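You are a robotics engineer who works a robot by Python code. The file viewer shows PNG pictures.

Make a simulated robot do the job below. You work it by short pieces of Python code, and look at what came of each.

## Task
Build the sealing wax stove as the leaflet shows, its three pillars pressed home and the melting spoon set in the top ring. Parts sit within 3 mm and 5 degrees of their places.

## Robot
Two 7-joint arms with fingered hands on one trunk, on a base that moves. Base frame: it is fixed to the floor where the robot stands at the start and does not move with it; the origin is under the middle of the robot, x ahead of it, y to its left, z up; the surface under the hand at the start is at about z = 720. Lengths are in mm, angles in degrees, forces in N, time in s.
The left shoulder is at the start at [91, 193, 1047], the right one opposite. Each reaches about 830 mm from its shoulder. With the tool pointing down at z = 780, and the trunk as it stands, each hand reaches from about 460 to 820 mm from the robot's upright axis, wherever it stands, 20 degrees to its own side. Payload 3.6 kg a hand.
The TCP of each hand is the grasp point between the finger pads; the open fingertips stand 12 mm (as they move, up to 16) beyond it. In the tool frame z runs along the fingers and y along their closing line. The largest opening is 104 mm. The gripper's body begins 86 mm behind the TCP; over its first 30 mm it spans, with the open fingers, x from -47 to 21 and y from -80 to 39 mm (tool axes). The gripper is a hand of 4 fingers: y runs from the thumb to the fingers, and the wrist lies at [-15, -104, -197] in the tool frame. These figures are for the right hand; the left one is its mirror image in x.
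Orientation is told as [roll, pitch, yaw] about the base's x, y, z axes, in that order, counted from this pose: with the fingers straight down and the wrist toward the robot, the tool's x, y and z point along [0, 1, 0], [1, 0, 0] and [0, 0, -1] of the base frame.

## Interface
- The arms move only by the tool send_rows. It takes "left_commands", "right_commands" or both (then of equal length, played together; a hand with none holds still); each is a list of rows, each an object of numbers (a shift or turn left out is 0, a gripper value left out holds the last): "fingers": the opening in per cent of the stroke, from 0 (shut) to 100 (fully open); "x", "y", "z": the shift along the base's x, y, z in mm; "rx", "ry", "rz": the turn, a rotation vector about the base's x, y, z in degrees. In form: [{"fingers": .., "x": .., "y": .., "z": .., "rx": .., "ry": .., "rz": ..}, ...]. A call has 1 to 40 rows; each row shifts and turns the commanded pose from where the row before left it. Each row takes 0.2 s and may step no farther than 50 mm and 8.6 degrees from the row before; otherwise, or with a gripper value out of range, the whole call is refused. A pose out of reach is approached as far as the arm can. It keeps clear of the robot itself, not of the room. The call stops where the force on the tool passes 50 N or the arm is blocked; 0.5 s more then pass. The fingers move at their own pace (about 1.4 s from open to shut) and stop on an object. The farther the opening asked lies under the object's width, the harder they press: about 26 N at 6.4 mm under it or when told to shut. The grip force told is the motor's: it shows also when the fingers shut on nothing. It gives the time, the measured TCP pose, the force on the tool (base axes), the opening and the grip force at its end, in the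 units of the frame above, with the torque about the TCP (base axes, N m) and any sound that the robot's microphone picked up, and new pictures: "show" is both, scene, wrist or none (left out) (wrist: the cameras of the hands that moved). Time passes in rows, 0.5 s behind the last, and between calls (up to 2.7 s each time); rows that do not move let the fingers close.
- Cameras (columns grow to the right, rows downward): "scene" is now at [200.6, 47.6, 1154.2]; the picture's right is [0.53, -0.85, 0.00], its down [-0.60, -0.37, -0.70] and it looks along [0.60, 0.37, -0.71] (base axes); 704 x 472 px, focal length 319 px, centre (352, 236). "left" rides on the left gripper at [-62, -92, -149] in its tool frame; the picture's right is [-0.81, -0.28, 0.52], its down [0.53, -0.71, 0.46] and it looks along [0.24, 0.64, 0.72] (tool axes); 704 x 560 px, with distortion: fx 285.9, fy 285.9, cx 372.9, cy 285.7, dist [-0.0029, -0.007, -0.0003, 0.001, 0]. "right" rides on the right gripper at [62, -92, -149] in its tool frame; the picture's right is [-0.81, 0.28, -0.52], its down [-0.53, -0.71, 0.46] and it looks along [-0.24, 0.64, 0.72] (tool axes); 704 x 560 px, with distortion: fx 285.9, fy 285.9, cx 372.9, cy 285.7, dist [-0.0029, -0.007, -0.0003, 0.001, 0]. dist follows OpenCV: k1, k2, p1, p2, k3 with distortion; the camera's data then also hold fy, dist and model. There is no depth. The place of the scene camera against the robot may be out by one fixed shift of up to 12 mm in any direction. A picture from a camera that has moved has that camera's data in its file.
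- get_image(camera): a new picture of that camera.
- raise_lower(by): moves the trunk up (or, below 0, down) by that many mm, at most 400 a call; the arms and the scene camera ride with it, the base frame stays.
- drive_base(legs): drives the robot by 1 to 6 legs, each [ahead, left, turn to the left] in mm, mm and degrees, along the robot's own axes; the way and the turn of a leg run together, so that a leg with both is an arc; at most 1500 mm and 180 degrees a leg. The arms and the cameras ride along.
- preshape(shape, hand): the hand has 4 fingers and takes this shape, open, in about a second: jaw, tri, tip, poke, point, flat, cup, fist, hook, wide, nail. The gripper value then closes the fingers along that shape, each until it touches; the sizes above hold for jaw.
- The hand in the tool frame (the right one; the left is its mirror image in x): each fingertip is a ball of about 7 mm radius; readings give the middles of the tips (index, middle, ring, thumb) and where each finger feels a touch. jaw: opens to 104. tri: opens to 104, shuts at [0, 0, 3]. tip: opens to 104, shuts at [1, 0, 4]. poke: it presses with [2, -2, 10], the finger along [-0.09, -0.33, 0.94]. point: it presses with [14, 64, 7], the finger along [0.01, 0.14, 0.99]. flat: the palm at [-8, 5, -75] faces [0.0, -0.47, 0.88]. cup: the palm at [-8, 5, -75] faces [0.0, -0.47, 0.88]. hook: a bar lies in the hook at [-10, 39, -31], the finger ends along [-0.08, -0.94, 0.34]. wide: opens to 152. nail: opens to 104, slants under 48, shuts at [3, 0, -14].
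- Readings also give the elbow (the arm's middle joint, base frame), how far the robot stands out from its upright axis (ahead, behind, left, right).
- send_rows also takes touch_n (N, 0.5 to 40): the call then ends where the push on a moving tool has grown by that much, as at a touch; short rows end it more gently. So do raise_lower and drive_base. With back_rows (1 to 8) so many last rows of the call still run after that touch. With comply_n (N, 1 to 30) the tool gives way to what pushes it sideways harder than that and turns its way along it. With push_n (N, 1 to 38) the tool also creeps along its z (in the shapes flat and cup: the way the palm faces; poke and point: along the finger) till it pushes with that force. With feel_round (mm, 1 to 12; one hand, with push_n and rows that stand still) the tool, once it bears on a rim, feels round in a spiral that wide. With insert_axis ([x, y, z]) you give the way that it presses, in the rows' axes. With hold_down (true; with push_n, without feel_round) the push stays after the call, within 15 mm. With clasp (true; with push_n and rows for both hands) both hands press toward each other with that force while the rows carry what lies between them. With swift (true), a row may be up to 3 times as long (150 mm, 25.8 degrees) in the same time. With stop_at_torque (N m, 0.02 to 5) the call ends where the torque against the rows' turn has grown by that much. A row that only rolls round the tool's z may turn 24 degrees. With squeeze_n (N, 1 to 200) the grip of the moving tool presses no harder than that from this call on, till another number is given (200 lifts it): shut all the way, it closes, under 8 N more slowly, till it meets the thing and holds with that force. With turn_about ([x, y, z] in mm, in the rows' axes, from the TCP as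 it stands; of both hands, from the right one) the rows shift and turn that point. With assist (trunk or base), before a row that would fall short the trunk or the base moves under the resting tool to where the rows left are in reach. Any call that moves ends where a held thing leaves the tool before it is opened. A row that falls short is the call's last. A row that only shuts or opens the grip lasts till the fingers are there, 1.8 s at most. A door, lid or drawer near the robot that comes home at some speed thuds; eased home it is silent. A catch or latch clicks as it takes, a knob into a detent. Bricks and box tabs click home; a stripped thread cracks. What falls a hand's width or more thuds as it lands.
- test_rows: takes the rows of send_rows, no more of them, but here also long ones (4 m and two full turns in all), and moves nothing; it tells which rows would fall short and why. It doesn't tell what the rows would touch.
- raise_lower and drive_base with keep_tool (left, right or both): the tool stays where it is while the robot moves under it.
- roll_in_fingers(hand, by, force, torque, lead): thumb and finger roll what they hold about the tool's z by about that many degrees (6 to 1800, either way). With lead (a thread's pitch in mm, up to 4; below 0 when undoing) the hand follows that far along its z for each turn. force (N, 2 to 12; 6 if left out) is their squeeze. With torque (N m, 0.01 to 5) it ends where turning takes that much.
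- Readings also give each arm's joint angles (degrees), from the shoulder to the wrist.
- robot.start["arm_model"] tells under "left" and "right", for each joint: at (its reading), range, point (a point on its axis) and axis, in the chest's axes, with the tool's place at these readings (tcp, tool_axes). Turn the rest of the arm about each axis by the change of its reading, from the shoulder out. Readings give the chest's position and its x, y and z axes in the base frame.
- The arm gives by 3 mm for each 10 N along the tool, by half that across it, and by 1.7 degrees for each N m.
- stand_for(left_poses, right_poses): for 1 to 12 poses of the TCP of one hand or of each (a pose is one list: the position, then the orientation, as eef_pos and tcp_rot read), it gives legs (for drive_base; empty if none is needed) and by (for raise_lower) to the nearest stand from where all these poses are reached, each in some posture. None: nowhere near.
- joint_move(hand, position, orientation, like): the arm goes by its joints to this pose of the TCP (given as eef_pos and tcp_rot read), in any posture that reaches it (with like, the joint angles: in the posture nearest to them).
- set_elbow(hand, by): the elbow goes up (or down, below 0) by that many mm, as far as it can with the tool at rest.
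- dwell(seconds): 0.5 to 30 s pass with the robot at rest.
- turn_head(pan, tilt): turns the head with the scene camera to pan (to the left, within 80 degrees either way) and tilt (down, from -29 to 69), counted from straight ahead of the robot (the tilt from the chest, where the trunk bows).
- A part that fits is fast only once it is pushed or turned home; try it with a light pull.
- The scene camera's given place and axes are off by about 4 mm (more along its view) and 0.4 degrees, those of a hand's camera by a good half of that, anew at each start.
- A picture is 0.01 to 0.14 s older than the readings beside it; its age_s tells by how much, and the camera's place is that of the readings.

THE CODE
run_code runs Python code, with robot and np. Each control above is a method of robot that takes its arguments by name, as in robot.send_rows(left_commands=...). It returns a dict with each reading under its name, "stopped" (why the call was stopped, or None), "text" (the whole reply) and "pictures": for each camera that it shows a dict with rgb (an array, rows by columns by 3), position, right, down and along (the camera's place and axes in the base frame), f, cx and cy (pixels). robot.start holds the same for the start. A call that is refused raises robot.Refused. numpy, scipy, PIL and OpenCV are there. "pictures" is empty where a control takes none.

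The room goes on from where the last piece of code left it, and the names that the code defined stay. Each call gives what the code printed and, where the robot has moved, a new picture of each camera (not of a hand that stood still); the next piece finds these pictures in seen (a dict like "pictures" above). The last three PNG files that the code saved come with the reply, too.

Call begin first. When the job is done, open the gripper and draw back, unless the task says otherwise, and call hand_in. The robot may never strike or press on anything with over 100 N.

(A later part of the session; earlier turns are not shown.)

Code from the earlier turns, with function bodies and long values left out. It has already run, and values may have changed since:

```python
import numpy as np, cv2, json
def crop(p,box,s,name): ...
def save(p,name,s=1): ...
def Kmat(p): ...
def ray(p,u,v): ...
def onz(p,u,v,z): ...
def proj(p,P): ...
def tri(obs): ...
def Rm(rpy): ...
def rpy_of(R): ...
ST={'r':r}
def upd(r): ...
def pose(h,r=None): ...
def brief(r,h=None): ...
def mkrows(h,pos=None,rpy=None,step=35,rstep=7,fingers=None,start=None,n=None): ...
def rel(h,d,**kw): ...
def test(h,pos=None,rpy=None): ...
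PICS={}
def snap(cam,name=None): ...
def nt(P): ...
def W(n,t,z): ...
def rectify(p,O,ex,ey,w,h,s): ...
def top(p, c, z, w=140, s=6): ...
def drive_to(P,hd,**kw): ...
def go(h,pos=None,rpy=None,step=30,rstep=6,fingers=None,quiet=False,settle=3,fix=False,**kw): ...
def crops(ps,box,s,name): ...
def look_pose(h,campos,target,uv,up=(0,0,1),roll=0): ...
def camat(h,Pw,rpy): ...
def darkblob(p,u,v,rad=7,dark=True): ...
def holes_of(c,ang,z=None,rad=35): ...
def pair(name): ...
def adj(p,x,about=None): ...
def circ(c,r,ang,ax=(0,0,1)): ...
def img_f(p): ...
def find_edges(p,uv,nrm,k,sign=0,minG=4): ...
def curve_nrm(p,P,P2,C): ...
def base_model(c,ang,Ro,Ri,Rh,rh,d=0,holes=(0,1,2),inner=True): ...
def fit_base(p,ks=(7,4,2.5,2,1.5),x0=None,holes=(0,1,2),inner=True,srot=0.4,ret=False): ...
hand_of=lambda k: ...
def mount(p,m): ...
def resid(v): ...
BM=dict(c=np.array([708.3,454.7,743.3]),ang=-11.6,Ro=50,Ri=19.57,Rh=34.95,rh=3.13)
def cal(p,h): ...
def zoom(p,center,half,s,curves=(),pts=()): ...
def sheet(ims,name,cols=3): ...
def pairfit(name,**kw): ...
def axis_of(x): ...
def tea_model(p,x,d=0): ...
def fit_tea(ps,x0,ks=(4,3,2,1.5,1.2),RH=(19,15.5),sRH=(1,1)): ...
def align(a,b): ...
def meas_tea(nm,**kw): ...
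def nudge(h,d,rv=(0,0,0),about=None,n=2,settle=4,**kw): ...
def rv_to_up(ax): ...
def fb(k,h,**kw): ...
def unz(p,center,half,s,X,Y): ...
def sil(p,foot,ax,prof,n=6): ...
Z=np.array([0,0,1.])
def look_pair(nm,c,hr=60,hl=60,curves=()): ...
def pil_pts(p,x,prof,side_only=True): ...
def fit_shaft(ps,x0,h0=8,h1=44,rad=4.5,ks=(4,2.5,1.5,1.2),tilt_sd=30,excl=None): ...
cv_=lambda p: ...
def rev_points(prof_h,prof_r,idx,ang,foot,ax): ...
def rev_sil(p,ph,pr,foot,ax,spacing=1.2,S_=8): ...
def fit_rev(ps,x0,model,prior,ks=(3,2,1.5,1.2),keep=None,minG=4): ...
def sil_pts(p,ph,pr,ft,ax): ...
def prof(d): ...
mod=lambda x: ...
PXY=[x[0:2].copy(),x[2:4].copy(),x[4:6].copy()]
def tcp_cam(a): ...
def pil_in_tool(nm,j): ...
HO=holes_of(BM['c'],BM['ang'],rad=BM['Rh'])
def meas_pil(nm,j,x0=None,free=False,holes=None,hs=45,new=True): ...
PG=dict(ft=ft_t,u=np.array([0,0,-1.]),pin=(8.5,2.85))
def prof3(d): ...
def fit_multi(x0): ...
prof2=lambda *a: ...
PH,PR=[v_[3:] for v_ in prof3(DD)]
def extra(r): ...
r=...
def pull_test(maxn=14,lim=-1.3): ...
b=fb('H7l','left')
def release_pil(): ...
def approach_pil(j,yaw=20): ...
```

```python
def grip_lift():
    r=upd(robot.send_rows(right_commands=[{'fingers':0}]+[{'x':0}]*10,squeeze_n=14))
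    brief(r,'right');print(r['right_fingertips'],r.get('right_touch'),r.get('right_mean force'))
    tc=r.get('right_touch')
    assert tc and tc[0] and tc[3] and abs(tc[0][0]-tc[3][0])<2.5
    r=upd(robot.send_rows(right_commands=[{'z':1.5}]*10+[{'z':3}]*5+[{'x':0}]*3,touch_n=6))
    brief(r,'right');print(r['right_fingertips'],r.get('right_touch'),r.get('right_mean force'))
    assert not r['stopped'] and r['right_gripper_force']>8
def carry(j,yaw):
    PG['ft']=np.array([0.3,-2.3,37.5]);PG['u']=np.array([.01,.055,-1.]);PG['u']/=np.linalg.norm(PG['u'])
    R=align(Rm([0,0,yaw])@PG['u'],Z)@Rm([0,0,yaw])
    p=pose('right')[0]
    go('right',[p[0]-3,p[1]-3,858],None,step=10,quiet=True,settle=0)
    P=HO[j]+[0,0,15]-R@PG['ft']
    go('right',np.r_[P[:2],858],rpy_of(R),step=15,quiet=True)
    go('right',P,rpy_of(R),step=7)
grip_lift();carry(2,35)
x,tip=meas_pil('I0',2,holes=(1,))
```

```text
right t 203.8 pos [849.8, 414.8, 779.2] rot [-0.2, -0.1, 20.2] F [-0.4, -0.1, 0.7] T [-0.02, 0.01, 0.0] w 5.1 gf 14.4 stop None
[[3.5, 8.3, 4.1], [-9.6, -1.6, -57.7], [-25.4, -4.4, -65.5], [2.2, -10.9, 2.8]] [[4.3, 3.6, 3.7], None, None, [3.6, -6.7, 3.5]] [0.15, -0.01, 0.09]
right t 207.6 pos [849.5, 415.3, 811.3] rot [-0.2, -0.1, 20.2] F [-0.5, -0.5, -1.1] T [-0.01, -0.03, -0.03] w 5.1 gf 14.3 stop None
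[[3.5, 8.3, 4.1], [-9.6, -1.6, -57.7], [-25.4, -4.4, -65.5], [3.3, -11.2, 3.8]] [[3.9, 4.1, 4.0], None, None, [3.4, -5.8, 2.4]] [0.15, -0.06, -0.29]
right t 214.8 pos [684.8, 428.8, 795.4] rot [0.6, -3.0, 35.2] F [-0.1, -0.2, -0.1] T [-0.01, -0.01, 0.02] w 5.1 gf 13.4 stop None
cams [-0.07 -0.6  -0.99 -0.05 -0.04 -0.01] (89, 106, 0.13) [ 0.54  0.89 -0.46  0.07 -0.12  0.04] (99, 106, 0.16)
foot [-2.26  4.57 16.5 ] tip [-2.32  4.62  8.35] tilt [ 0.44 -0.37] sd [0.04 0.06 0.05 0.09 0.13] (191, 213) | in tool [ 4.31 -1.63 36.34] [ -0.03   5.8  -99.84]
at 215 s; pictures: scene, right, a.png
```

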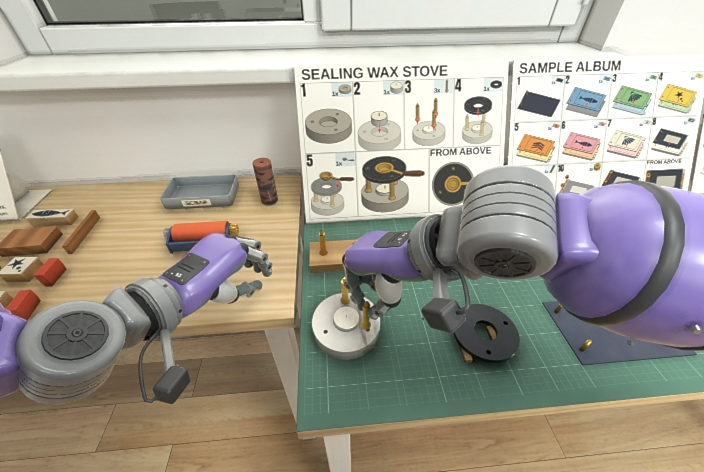

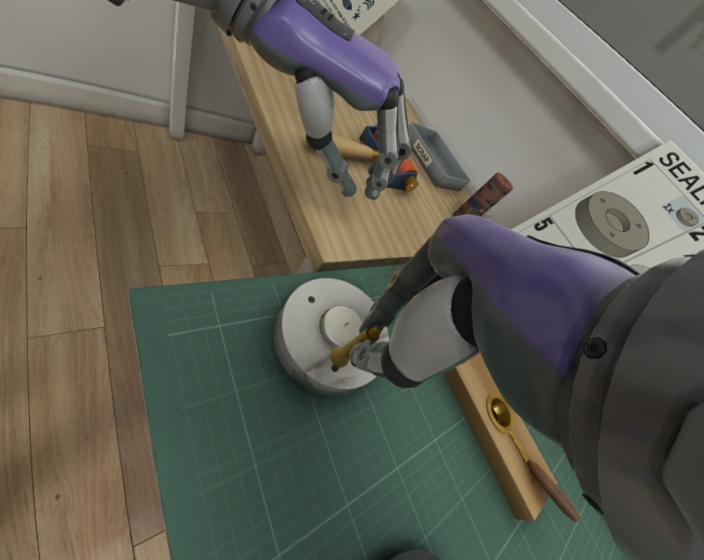

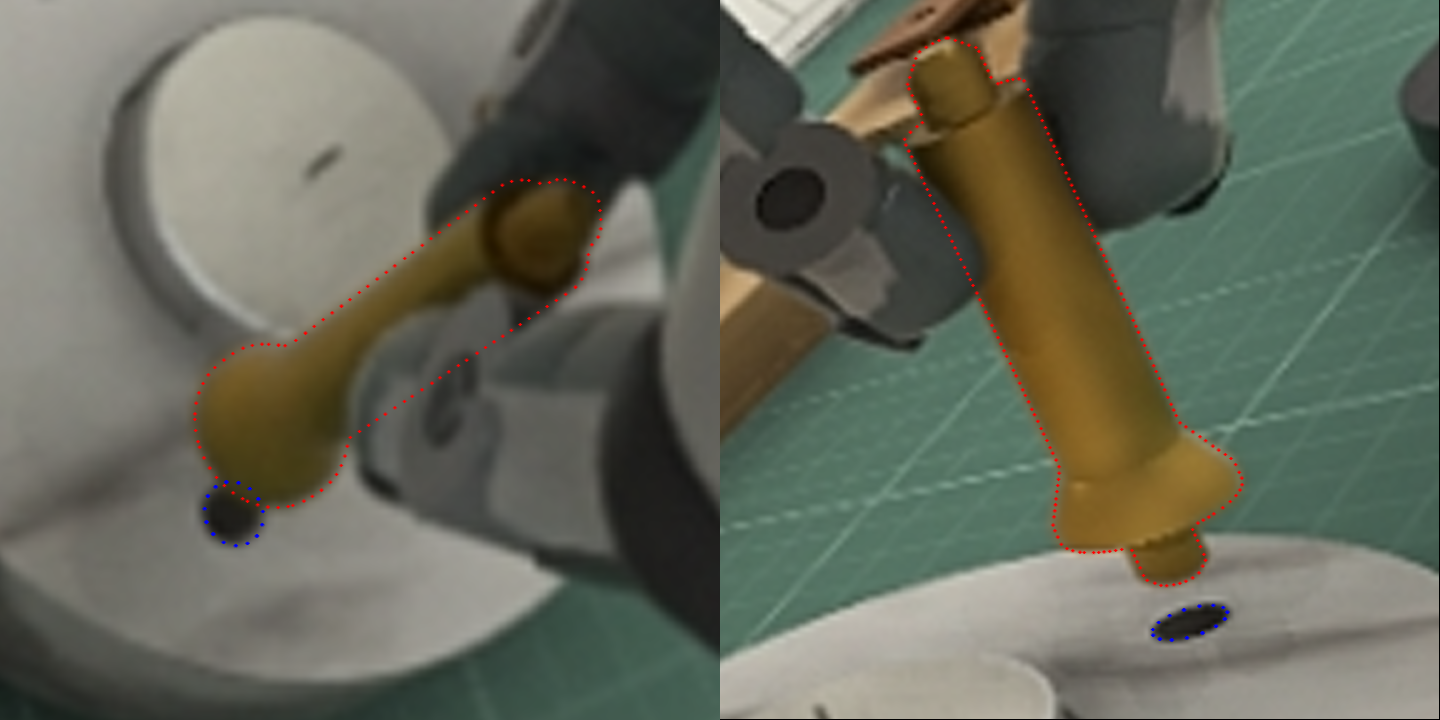

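```python
def servo_pil(j,holes,x,tip,h=1.5,tol=0.4,n=4):
    for it in range(n):
        PG['ft'],PG['u']=PG['last']
        e=HO[j]+[0,0,h]-tip
        if np.hypot(*e[:2])<tol and abs(e[2])<1.3: break
        if abs(e[2])<1: e[2]=0
        rv=rv_to_up(axis_of(x[3:5])) if np.hypot(*x[3:5])>1.0 else np.zeros(3)
        nudge('right',e,rv,about=tip,n=2 if np.linalg.norm(e)>2 else 1,settle=5)
        x,tip=meas_pil('S',j,holes=holes)
    return x,tip
x,tip=servo_pil(2,(1,),x,tip,h=2)
```

```text
right t 216.8 pos [686.7, 425.6, 790.8] rot [0.6, -3.0, 35.1] F [-1.0, 0.0, -0.6] T [0.01, -0.01, 0.0] w 5.1 gf 14.4 stop None
cams [-0.71  0.79 -1.26  0.01 -0.13  0.09] (86, 106, 0.13) [ 0.55  0.89 -0.44  0.07 -0.1   0.04] (97, 106, 0.15)
foot [-0.4   0.48 10.38] tip [-0.44  0.52  2.23] tilt [ 0.3  -0.29] sd [0.04 0.08 0.05 0.09 0.14] (178, 192) | in tool [ 4.23 -1.61 36.48] [  0.33   5.66 -99.84]
right t 218.6 pos [689.4, 425.1, 790.3] rot [0.6, -3.0, 35.1] F [0.4, 0.7, -0.5] T [-0.03, 0.0, 0.02] w 5.1 gf 14.6 stop None
cams [ 0.95  0.23 -0.1   0.   -0.03  0.08] (86, 106, 0.12) [ 0.57  0.84 -0.48  0.06 -0.12  0.04] (97, 106, 0.15)
foot [ 0.63  0.12 10.24] tip [0.59 0.15 2.1 ] tilt [ 0.22 -0.2 ] sd [0.04 0.1  0.06 0.09 0.14] (176, 198) | in tool [ 4.15 -1.58 36.58] [  0.55   5.61 -99.85]
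right t 220.4 pos [686.5, 424.3, 789.6] rot [0.6, -3.0, 35.1] F [-0.4, -0.4, 0.0] T [0.0, -0.02, -0.02] w 5.1 gf 13.7 stop None
cams [ 0.77 -0.21 -1.31 -0.   -0.06  0.03] (83, 106, 0.15) [ 0.55  0.86 -0.47  0.06 -0.12  0.04] (97, 106, 0.15)
foot [-0.59 -0.46 10.11] tip [-0.62 -0.42  1.97] tilt [ 0.24 -0.35] sd [0.05 0.09 0.05 0.11 0.14] (169, 192) | in tool [ 4.23 -1.54 36.57] [  0.36   5.54 -99.86]
right t 222.2 pos [688.0, 423.6, 790.2] rot [0.6, -3.0, 35.1] F [0.1, -0.5, -0.2] T [0.05, 0.0, 0.04] w 5.1 gf 14.2 stop None
cams [ 0.29  1.07 -0.18  0.03 -0.02  0.02] (85, 106, 0.13) [ 0.57  0.84 -0.47  0.05 -0.12  0.04] (97, 106, 0.15)
foot [ 0.35 -0.73 10.01] tip [ 0.3  -0.69  1.86] tilt [ 0.33 -0.26] sd [0.04 0.1  0.06 0.09 0.14] (173, 196) | in tool [ 4.3  -1.66 36.53] [  0.23   5.74 -99.84]
at 223 s; pictures: scene, right, a.png
```

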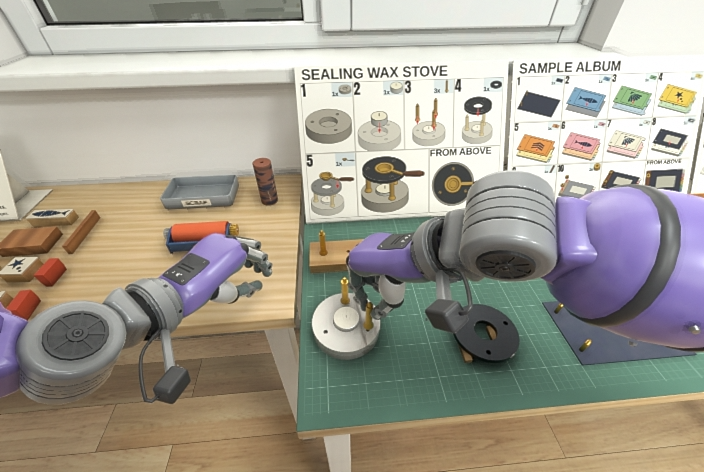

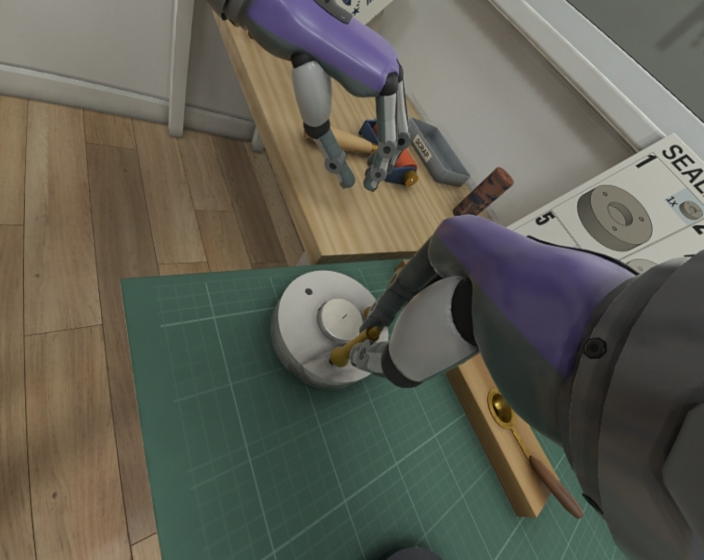

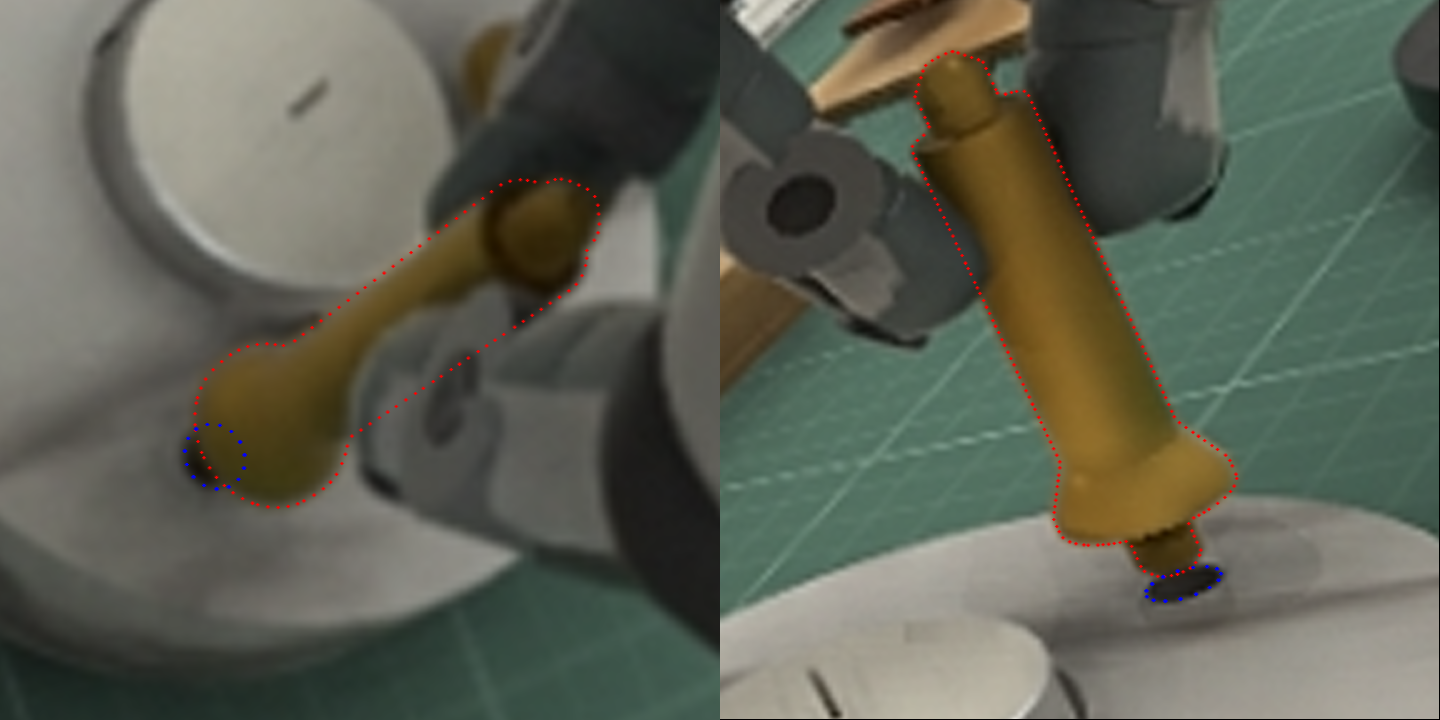

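```python
PG['ft'],PG['u']=PG['last']
r=upd(robot.send_rows(right_commands=[{'x':-0.1,'y':0.45,'z':-0.5}]+[{'z':-0.6}]*5+[{'x':0}]*3,touch_n=2.5));brief(r,'right');print(extra(r))
x,tip=meas_pil('I2',2,holes=(1,))
```

```text
right t 224.7 pos [687.4, 425.2, 787.3] rot [0.6, -3.0, 35.1] F [-1.2, -0.5, -0.8] T [0.0, 0.0, 0.03] w 5.1 gf 13.9 stop None
[]
cams [-0.57 -0.47 -0.84  0.   -0.05  0.06] (82, 106, 0.12) [ 0.54  0.87 -0.45  0.07 -0.11  0.04] (96, 106, 0.16)
foot [0.28 0.5  6.17] tip [ 0.12  0.5  -1.98] tilt [1.1  0.02] sd [0.04 0.08 0.05 0.08 0.12] (176, 185) | in tool [ 4.43 -2.16 36.36] [  0.03   7.1  -99.75]
at 225 s; pictures: scene, right, a.png
```

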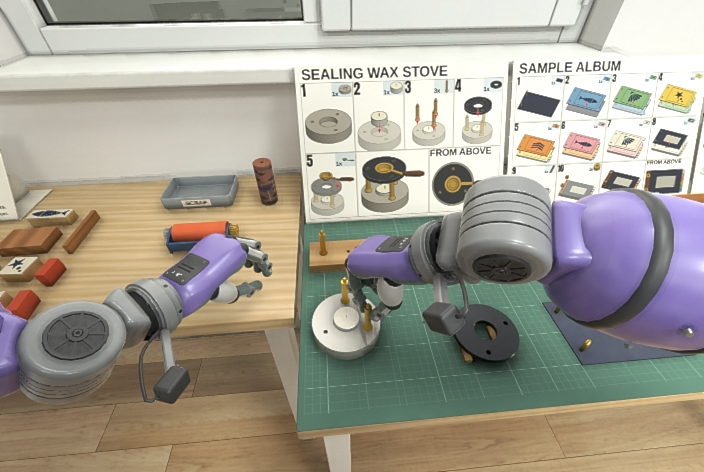

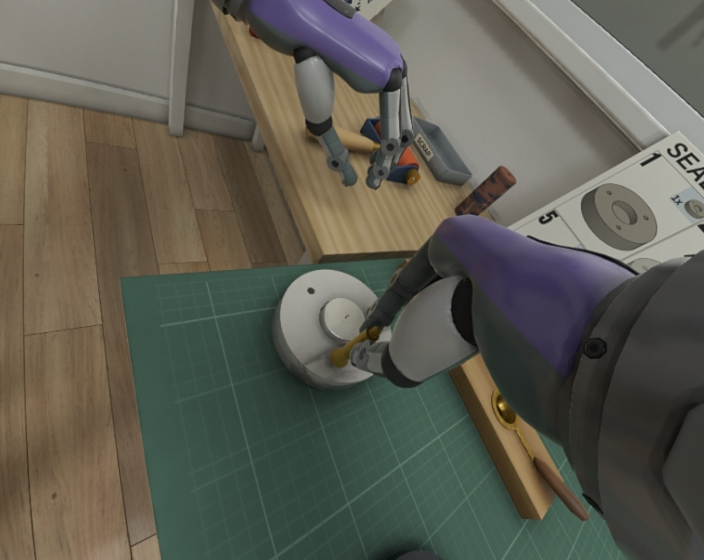

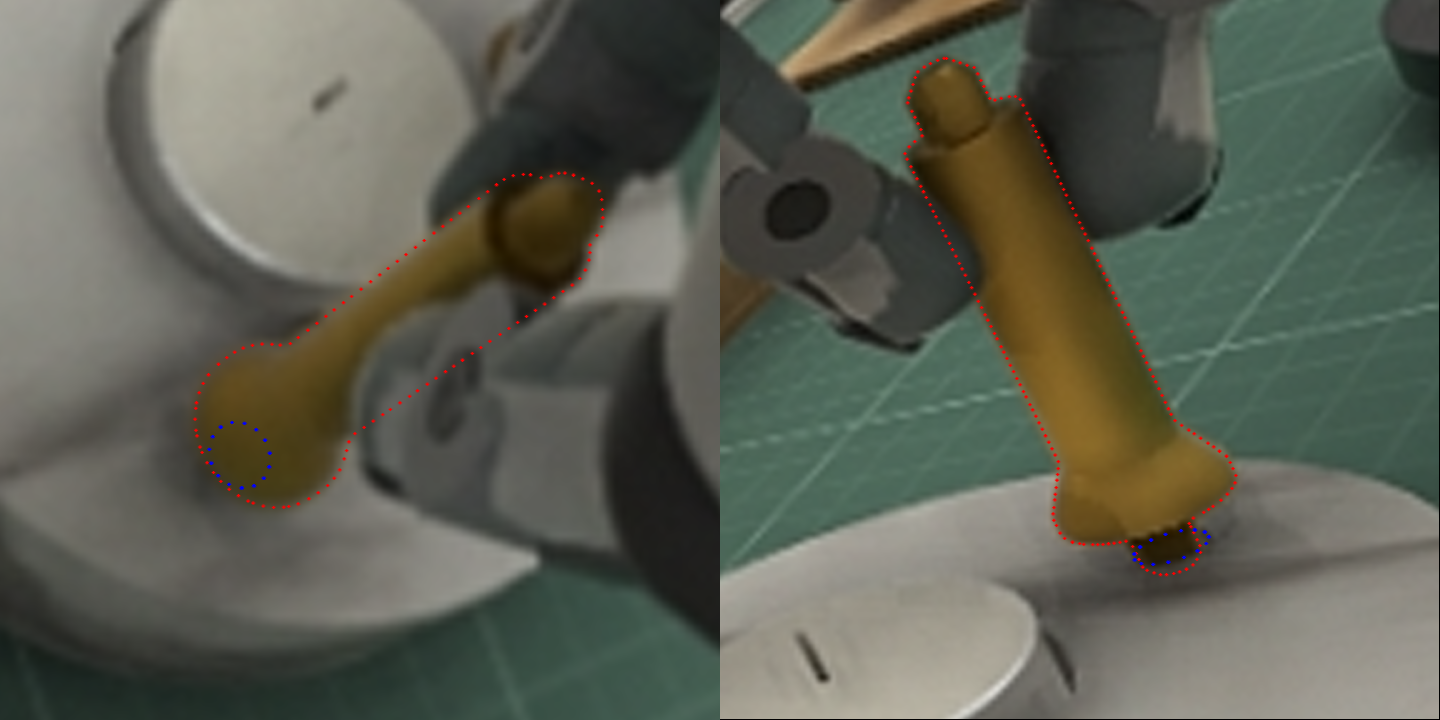

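```python
PG['ft'],PG['u']=PG['last']
def press_home(depth,lat=(0,0)):
    n=int(round(depth/0.7))
    r=upd(robot.send_rows(right_commands=[{'z':-depth/n,'x':lat[0]/n,'y':lat[1]/n}]*n+[{'x':0}]*3,touch_n=3));brief(r,'right');print(extra(r))
    r=upd(robot.send_rows(right_commands=[{'x':0}]*6,squeeze_n=22));brief(r,'right');print(extra(r))
    for i in range(10):
        r=upd(robot.send_rows(right_commands=[{'z':-0.4}]*2+[{'x':0}]*4))
        print(r['right_eef_pos'],r.get('right_mean force'),r['right_gripper_force'],r.get('right_touch'),r['stopped'],extra(r))
        if r['right_mean force'][2]>8.5: break
press_home(6.2,(-0.4,-0.4))
x,tip=meas_pil('I3',2,holes=(1,))
```

```text
right t 227.8 pos [689.2, 424.7, 780.7] rot [0.6, -3.0, 35.1] F [1.0, -0.1, -0.7] T [0.0, -0.01, -0.02] w 5.1 gf 14.5 stop None
[]
right t 229.1 pos [689.2, 424.8, 780.8] rot [0.6, -3.0, 35.1] F [0.0, 0.6, 0.2] T [-0.03, 0.0, 0.01] w 3.7 gf 21.8 stop None
[]
[689.1, 424.8, 780.3] [-0.05, -0.04, 1.62] 21.9 [[2.9, 4.8, 3.9], None, None, [3.0, -3.9, 2.6]] None []
[686.9, 426.3, 780.3] [-1.91, -1.54, 2.9] 22.3 [[1.9, 3.9, 3.7], None, None, [1.8, -5.4, 3.0]] None ['heard: snap']
[686.5, 426.1, 780.2] [-1.59, -0.9, 2.47] 21.9 [[1.4, 4.3, 4.1], None, None, [2.5, -5.0, 2.7]] None []
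[686.7, 426.0, 780.0] [-2.67, -0.46, 4.48] 21.7 [[2.7, 3.7, 3.6], None, None, [1.6, -5.4, 3.2]] None []
[687.1, 424.6, 776.9] [0.74, -0.32, 1.2] 22.1 None stopped in row 5 (right hand): the held thing left the tool; the commanded pose is now the measured one []
[687.7, 425.6, 775.9] [-0.07, -0.01, -0.02] 21.8 None None ['heard: pop']
[687.7, 425.6, 776.0] [0.15, 0.17, 0.26] 22.2 None None []
[688.5, 424.4, 775.1] [-0.06, -0.13, 0.03] 22.3 None None []
[687.1, 425.1, 774.3] [0.14, -0.05, -0.14] 21.7 None None []
[688.7, 425.9, 771.6] [0.37, -0.17, -0.2] 21.6 None None []
cams [ 5.08  0.32  0.42 -0.06 -0.04  4.77] (81, 106, 0.11) [ 4.82  1.22 -0.53  0.03 -0.13  4.73] (86, 106, 0.14)
foot [ 7.89  4.98 -5.55] tip [  8.3    5.95 -13.62] tilt [-2.91 -6.89] sd [0.21 0.25 0.09 0.28 0.36] (32, 56) | in tool [ 7.96  2.81 34.34] [ -4.92  -6.18 -99.69]
at 243 s; pictures: scene, right, a.png
```

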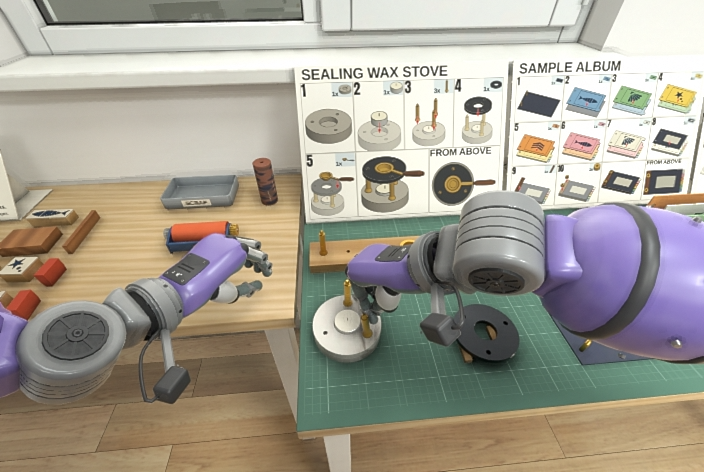

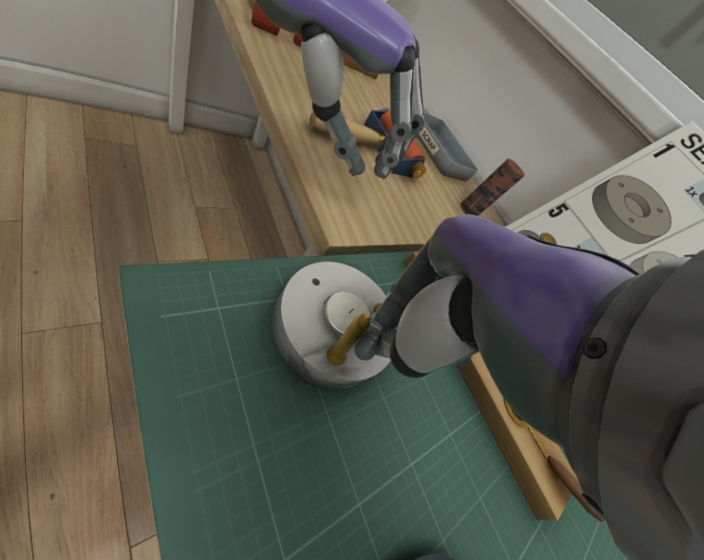

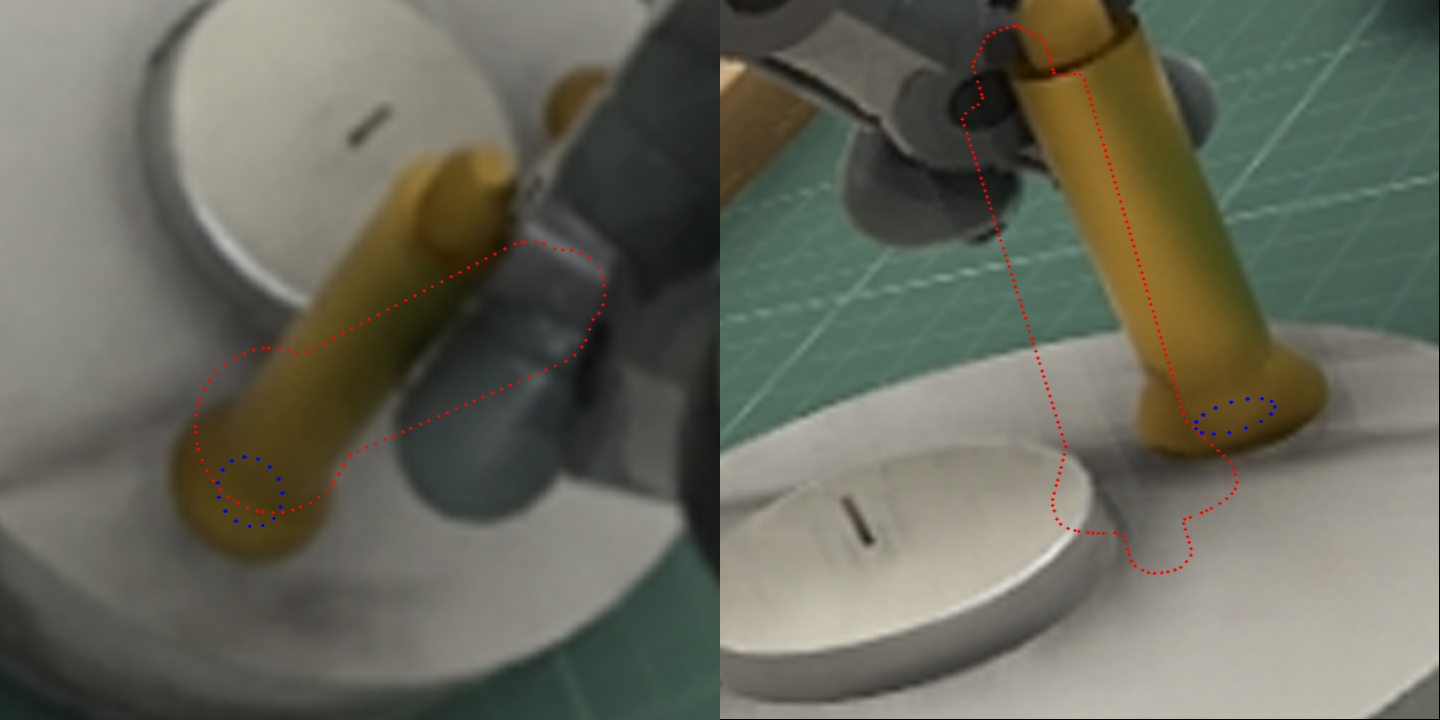

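```python
print(ST['r']['right_fingertips'],ST['r'].get('right_touch'),ST['r']['right_grip_width'])
LREF=np.array([0.55,0.87,-0.45,0.07,-0.11,0.04]) # left camera's correction before the base moved
def rebase(k,holes):
    """the left camera has not moved: put its change down to the base"""
    global HO
    p=adj(cal(PICS[k],'left'),LREF,LC0)
    for it in range(3):
        q=fit_base(p,ks=(7,4,2.5,1.5),srot=3,holes=holes,inner=False);x=q['x']
        BM['c']=BM['c']-np.r_[x[:2],0];BM['ang']-=x[5]
    print('base',BM['c'],BM['ang'],x,q['fit']);HO=holes_of(BM['c'],BM['ang'],rad=BM['Rh'])
LC0=BM['c'].copy()
rebase('I3l',(1,))
a=fb('I3r','right',holes=(1,));b=fb('I3l','left',holes=(1,));print(a['x'],b['x'])
def stand_fit(ps,j,keep=None):
    x0=np.r_[HO[j],0,0];mod=lambda x:[(PH,PR,x[:3],axis_of(x[3:5]))]
    x,sd,q=fit_rev(ps,x0,mod,lambda x:(x-x0)/5,ks=(6,4,2.5,1.5,1.2),keep=keep)
    print('pillar',j,'foot',x[:3]-HO[j],'tilt',x[3:],sd,q);return x,mod(x)[0]
x,m=stand_fit([a,b],2)
sheet([zoom(p,HO[2]+[0,0,25],h,360/h,[sil_pts(p,*m)]) for p,h in((a,60),(b,90))],'a.png',2)
```

```text
[[3.2, -9.2, -3.1], [-9.2, -2.0, -58.1], [-24.2, -3.9, -66.4], [-6.2, 5.8, -1.6]] None 0.0
base [703.96 454.71 743.3 ] -16.32242474304279 [-0.    0.   -0.05 -0.04  0.01 -0.  ] (86, 106, 0.12)
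[ 0.71 -0.12  0.48 -0.07 -0.04  0.02] [ 0.55  0.87 -0.51  0.02 -0.09  0.02]
pillar 2 foot [-0.08  0.82  0.06] tilt [ 0.3  -2.34] [0.04 0.07 0.07 0.1  0.14] (179, 237)
at 243 s; pictures: a.png
```

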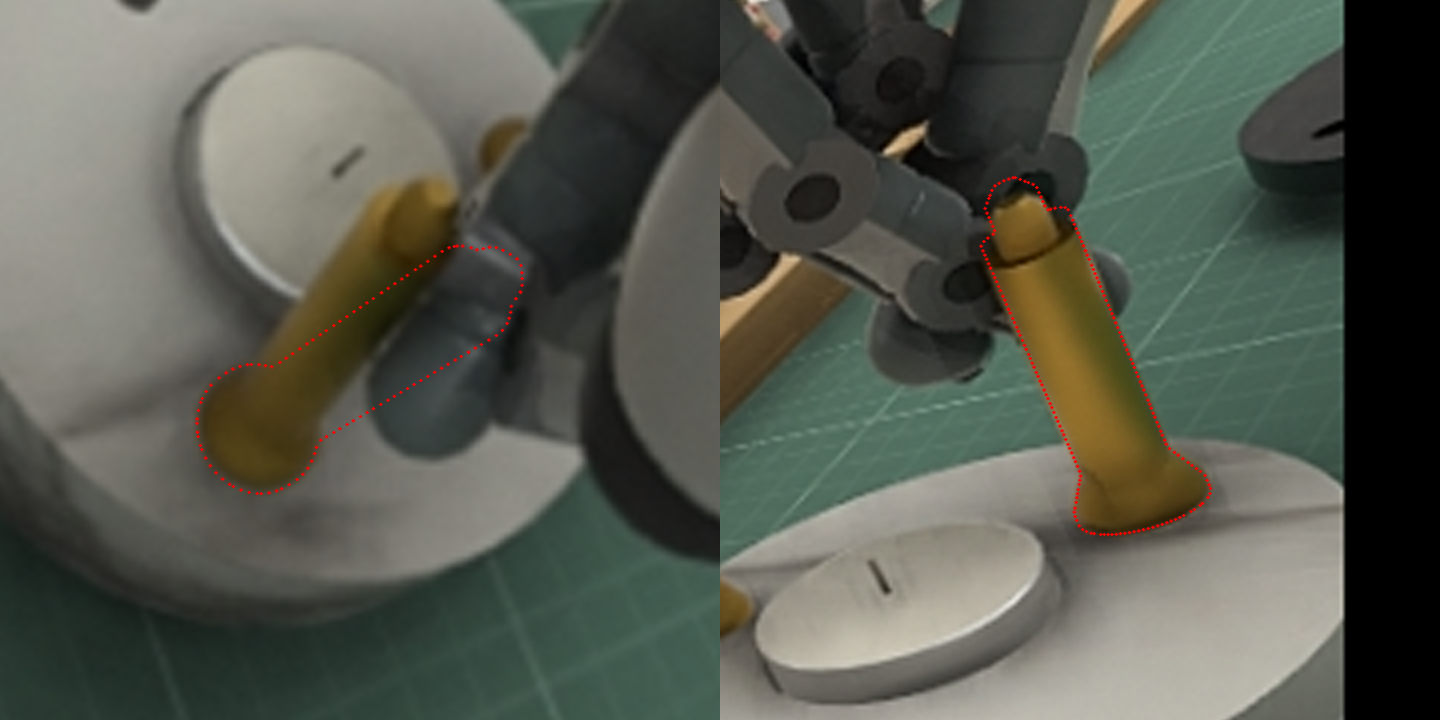

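```python
r=nudge('right',[0.57*14,-0.82*14,0],n=7);print(extra(r))
b=snap('left','J0l')
r=nudge('right',[0,0,55],n=6);print(extra(r))
r=upd(robot.send_rows(right_commands=[{'fingers':26},{'x':0},{'x':0}],squeeze_n=14));brief(r,'right');print(r['right_fingertips'])
pair('J1')
a=fb('J1r','right',holes=(1,));b=fb('J1l','left',holes=(1,));print(a['x'],b['x'])
def stand_fit(ps,j,keep=None,t0=(0,0),dz=0):
    x0=np.r_[HO[j]+[0,0,dz],t0];mod=lambda x:[(PH,PR,x[:3],axis_of(x[3:5]))]
    x,sd,q=fit_rev(ps,x0,mod,lambda x:(x-x0)/5,ks=(6,4,2.5,1.5,1.2),keep=keep)
    print('pillar',j,'foot',x[:3]-HO[j],'tilt',x[3:],sd,q);return x,mod(x)[0]
x,m=stand_fit([a,b],2,t0=(-3,8))
sheet([zoom(p,HO[2]+[0,0,25],h,360/h,[sil_pts(p,*m)]) for p,h in((a,60),(b,90))],'a.png',2)
```

```text
right t 245.0 pos [695.2, 414.8, 772.9] rot [0.7, -3.1, 35.0] F [0.0, -0.9, 0.1] T [-0.01, 0.0, 0.03] w 0.0 gf 21.9 stop None
[]
right t 247.1 pos [694.3, 412.8, 828.1] rot [0.7, -3.1, 35.0] F [0.0, 0.2, -0.2] T [0.02, -0.05, -0.02] w 0.0 gf 22.0 stop None
[]
right t 248.7 pos [694.3, 412.8, 828.0] rot [0.7, -3.1, 35.0] F [-0.1, 0.6, -0.6] T [-0.02, -0.01, -0.02] w 24.7 gf 0.0 stop None
[[0.2, 20.8, 4.9], [-8.2, -4.0, -47.3], [-24.7, -6.8, -56.0], [0.0, -21.5, 3.3]]
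[ 0.   -0.05 -0.51 -0.09 -0.03  0.04] [ 0.56  0.85 -0.53  0.03 -0.1   0.02]
pillar 2 foot [-0.04  0.51 -0.1 ] tilt [0.   0.16] [0.03 0.06 0.04 0.06 0.12] (260, 268)
at 249 s; pictures: scene, right, a.png
```

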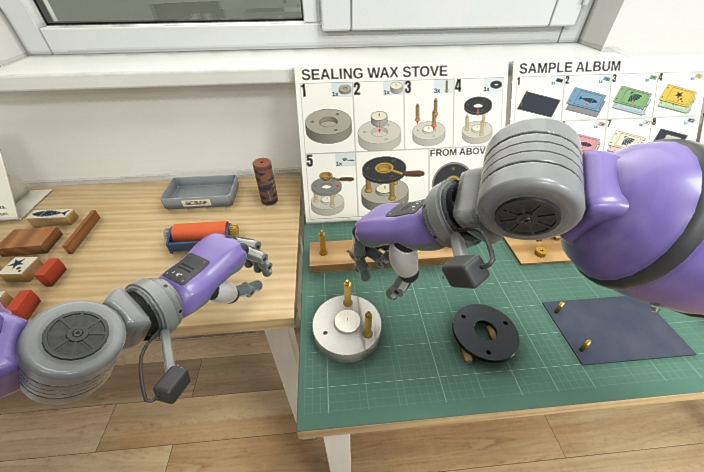

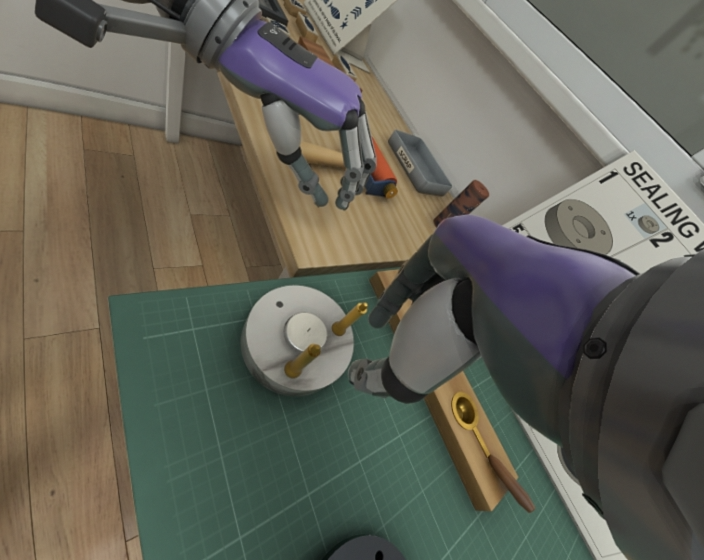

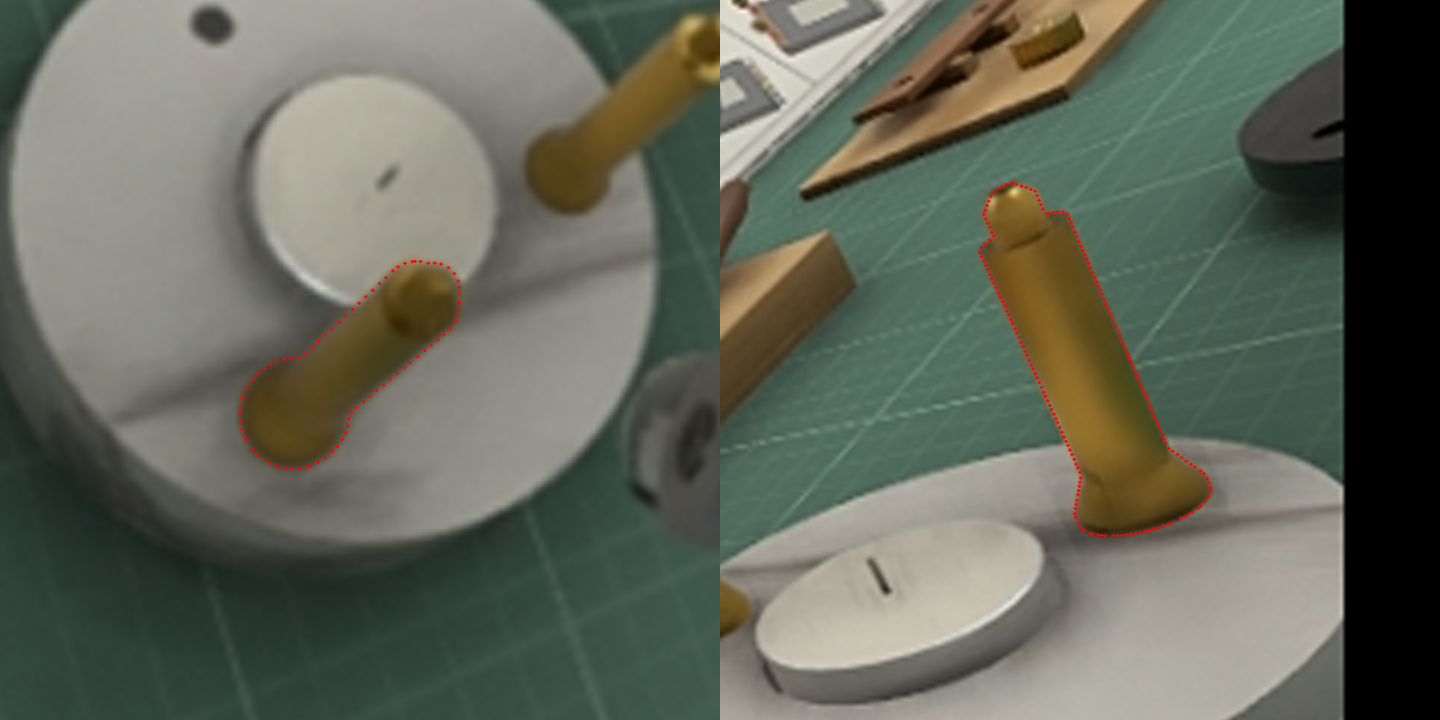

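```python
x0_,m0=stand_fit([a,b],0)
def regrip_approach(j,xy,yaw,holes,z=775):
    R=Rm([0,0,yaw]);P=np.r_[xy,z]-R@np.array([1.2,-0.8,0])
    go('right',np.r_[P[:2],825],[0,0,yaw],step=10,quiet=True)
    go('right',P,[0,0,yaw],step=6)
    for it in range(3):
        pair('G');a=fb('Gr','right',holes=holes);t,R=tcp_cam(a);o=R.T@(np.r_[xy,t[2]-4]-t);print(a['x'],a['fit'],'in tool',o)
        e=np.array([o[0]-1.2,o[1]+0.8,0])
        if np.linalg.norm(e)<0.6: break
        nudge('right',R@e*0.8)
regrip_approach(2,x[:2],35,(1,))
r=upd(robot.send_rows(right_commands=[{'fingers':0}]+[{'x':0}]*10,squeeze_n=9))
brief(r,'right');print(r['right_fingertips'],r.get('right_touch'),r.get('right_mean force'),extra(r))
PG['ft']=np.array([1.2,-0.8,31.5]);PG['u']=np.array([0,0,-1.])
x,tip=meas_pil('J2',2,holes=(1,))
```

```text
pillar 0 foot [-0.03 -0.01  0.17] tilt [-0.23  0.47] [0.07 0.07 0.06 0.14 0.15] (191, 204)
right t 253.0 pos [680.7, 428.8, 774.1] rot [0.2, 0.1, 35.0] F [0.4, -0.4, -0.5] T [0.02, 0.01, 0.0] w 24.7 gf 0.0 stop None
[-0.59  0.34  1.14 -0.03 -0.01  0.02] (66, 106, 0.12) in tool [ 2.45 -1.01  4.01]
right t 254.8 pos [680.2, 430.7, 774.9] rot [0.2, 0.1, 35.0] F [-0.7, 0.1, 0.1] T [-0.01, 0.01, -0.01] w 24.7 gf 0.1 stop None
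[-0.19  0.2  -1.65  0.01 -0.1  -0.  ] (66, 106, 0.13) in tool [ 1.06 -1.43  4.  ]
right t 256.6 pos [680.2, 430.7, 775.0] rot [0.2, 0.1, 35.0] F [0.3, -0.5, 1.2] T [-0.02, 0.0, -0.02] w 24.7 gf 0.1 stop None
[-0.43  0.05 -1.27  0.   -0.02 -0.02] (65, 106, 0.13) in tool [ 1.06 -1.18  4.01]
right t 260.1 pos [680.2, 430.7, 774.8] rot [0.2, 0.1, 35.0] F [0.1, -0.6, -0.7] T [-0.01, -0.01, -0.02] w 2.8 gf 9.2 stop None
[[1.1, 7.6, 4.3], [-8.0, -2.0, -58.9], [-24.8, -4.5, -65.5], [0.2, -9.8, 2.9]] [[2.3, 2.9, 4.2], None, None, [0.8, -6.1, 2.6]] [-0.16, -0.14, 0.33] []
cams [-0.29  0.11 -1.44 -0.   -0.08 -0.01] (72, 106, 0.12) [ 0.56  0.86 -0.52  0.03 -0.11  0.02] (87, 106, 0.12)
foot [0.16 0.56 0.32] tip [ 0.15  0.12 -7.82] tilt [0.05 3.1 ] sd [0.05 0.11 0.07 0.09 0.17] (130, 145) | in tool [ 0.95 -1.09 30.36] [  4.65   3.14 -99.85]
at 261 s; pictures: scene, right, a.png
```

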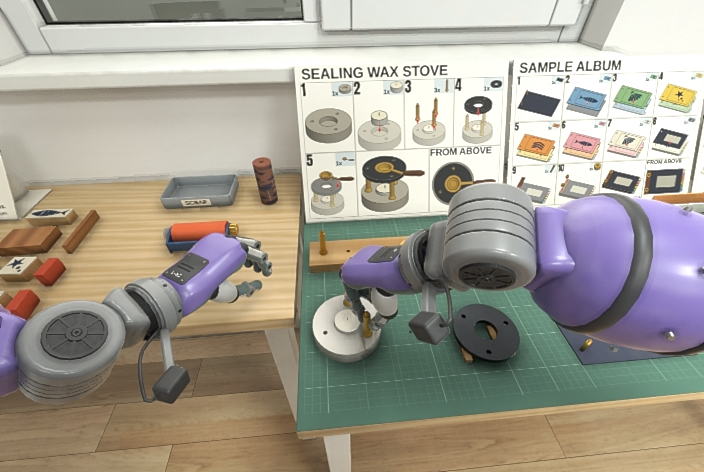

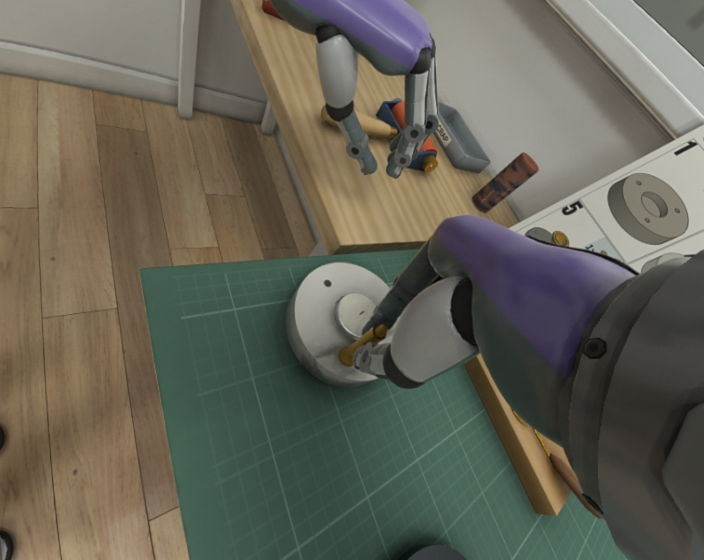

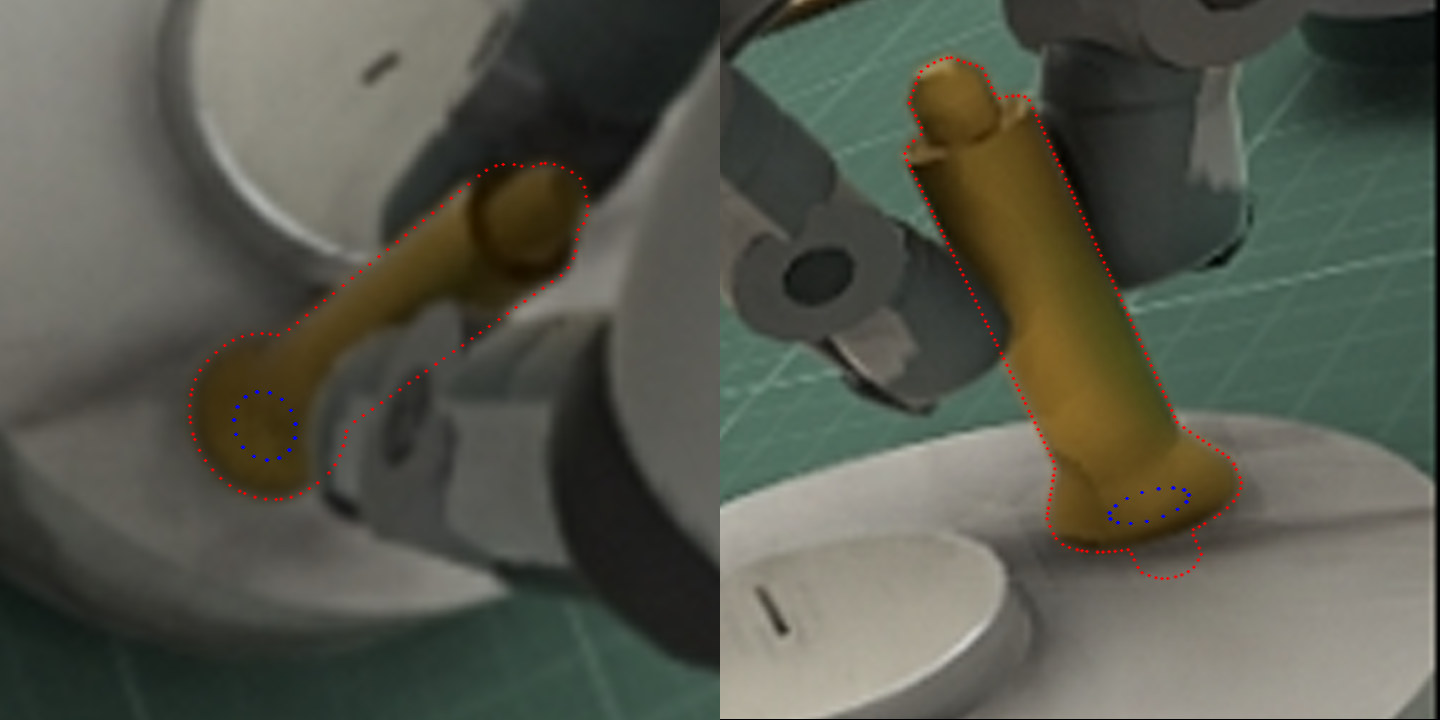

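```python
PG['ft'],PG['u']=PG['last']
nudge('right',[-0.1,-1.7,0],n=2,settle=4)
x,tip=meas_pil('J3',2,holes=(1,))
def press_steps(fmax=6.0,n=12,after=1):
    snap_=None
    for i in range(n):
        r=upd(robot.send_rows(right_commands=[{'z':-0.6}]+[{'x':0}]*5));ex=extra(r)
        print(r['right_eef_pos'],r.get('right_mean force'),r['right_gripper_force'],r.get('right_touch'),r['stopped'],ex)
        if r['stopped'] or not r.get('right_touch'): return False
        if any('snap' in e for e in ex): snap_=i
        F=np.array(r['right_mean force'])
        if F[2]>fmax or np.hypot(F[0],F[1])>2.2 or (snap_ is not None and i>=snap_+after): break
    return snap_ is not None
if np.hypot(*x[3:5])<2: print(press_steps())
```

```text
right t 261.9 pos [678.7, 427.4, 774.4] rot [0.2, 0.1, 35.0] F [0.4, 0.8, 0.1] T [0.01, -0.02, 0.03] w 2.8 gf 8.7 stop None
cams [ 0.04  2.02  0.75  0.01 -0.06 -0.01] (74, 106, 0.12) [ 0.56  0.87 -0.51  0.03 -0.1   0.01] (87, 106, 0.12)
foot [-0.27 -0.1   0.11] tip [-0.21 -0.27 -8.04] tilt [-0.4   1.17] sd [0.05 0.13 0.07 0.1  0.19] (136, 145) | in tool [ 2.1  -0.31 30.41] [  2.35   0.58 -99.97]
[678.8, 427.4, 773.9] [0.19, -0.32, 1.23] 9.0 [[2.4, 2.5, 3.3], None, None, [2.2, -6.5, 2.5]] None []
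[678.8, 427.4, 773.9] [0.35, -0.09, 1.29] 8.7 [[1.7, 2.7, 4.7], None, None, [2.5, -5.6, 2.9]] None []
[679.8, 428.3, 773.4] [0.15, -0.37, 2.4] 9.1 [[2.1, 3.3, 3.6], None, None, [1.5, -5.6, 3.0]] None []
[679.8, 428.3, 773.4] [0.25, -0.34, 2.49] 8.7 [[2.1, 3.3, 3.9], None, None, [0.5, -5.6, 3.8]] None []
[679.9, 428.4, 773.2] [0.48, 0.01, 4.62] 9.4 [[2.3, 3.4, 3.6], None, None, [0.9, -5.9, 3.3]] None ['heard: snap']
[680.0, 428.4, 772.9] [0.02, -0.78, 5.96] 9.1 [[1.9, 2.7, 3.9], None, None, [0.5, -5.8, 3.3]] None []
True
at 270 s; pictures: scene, a.png
```

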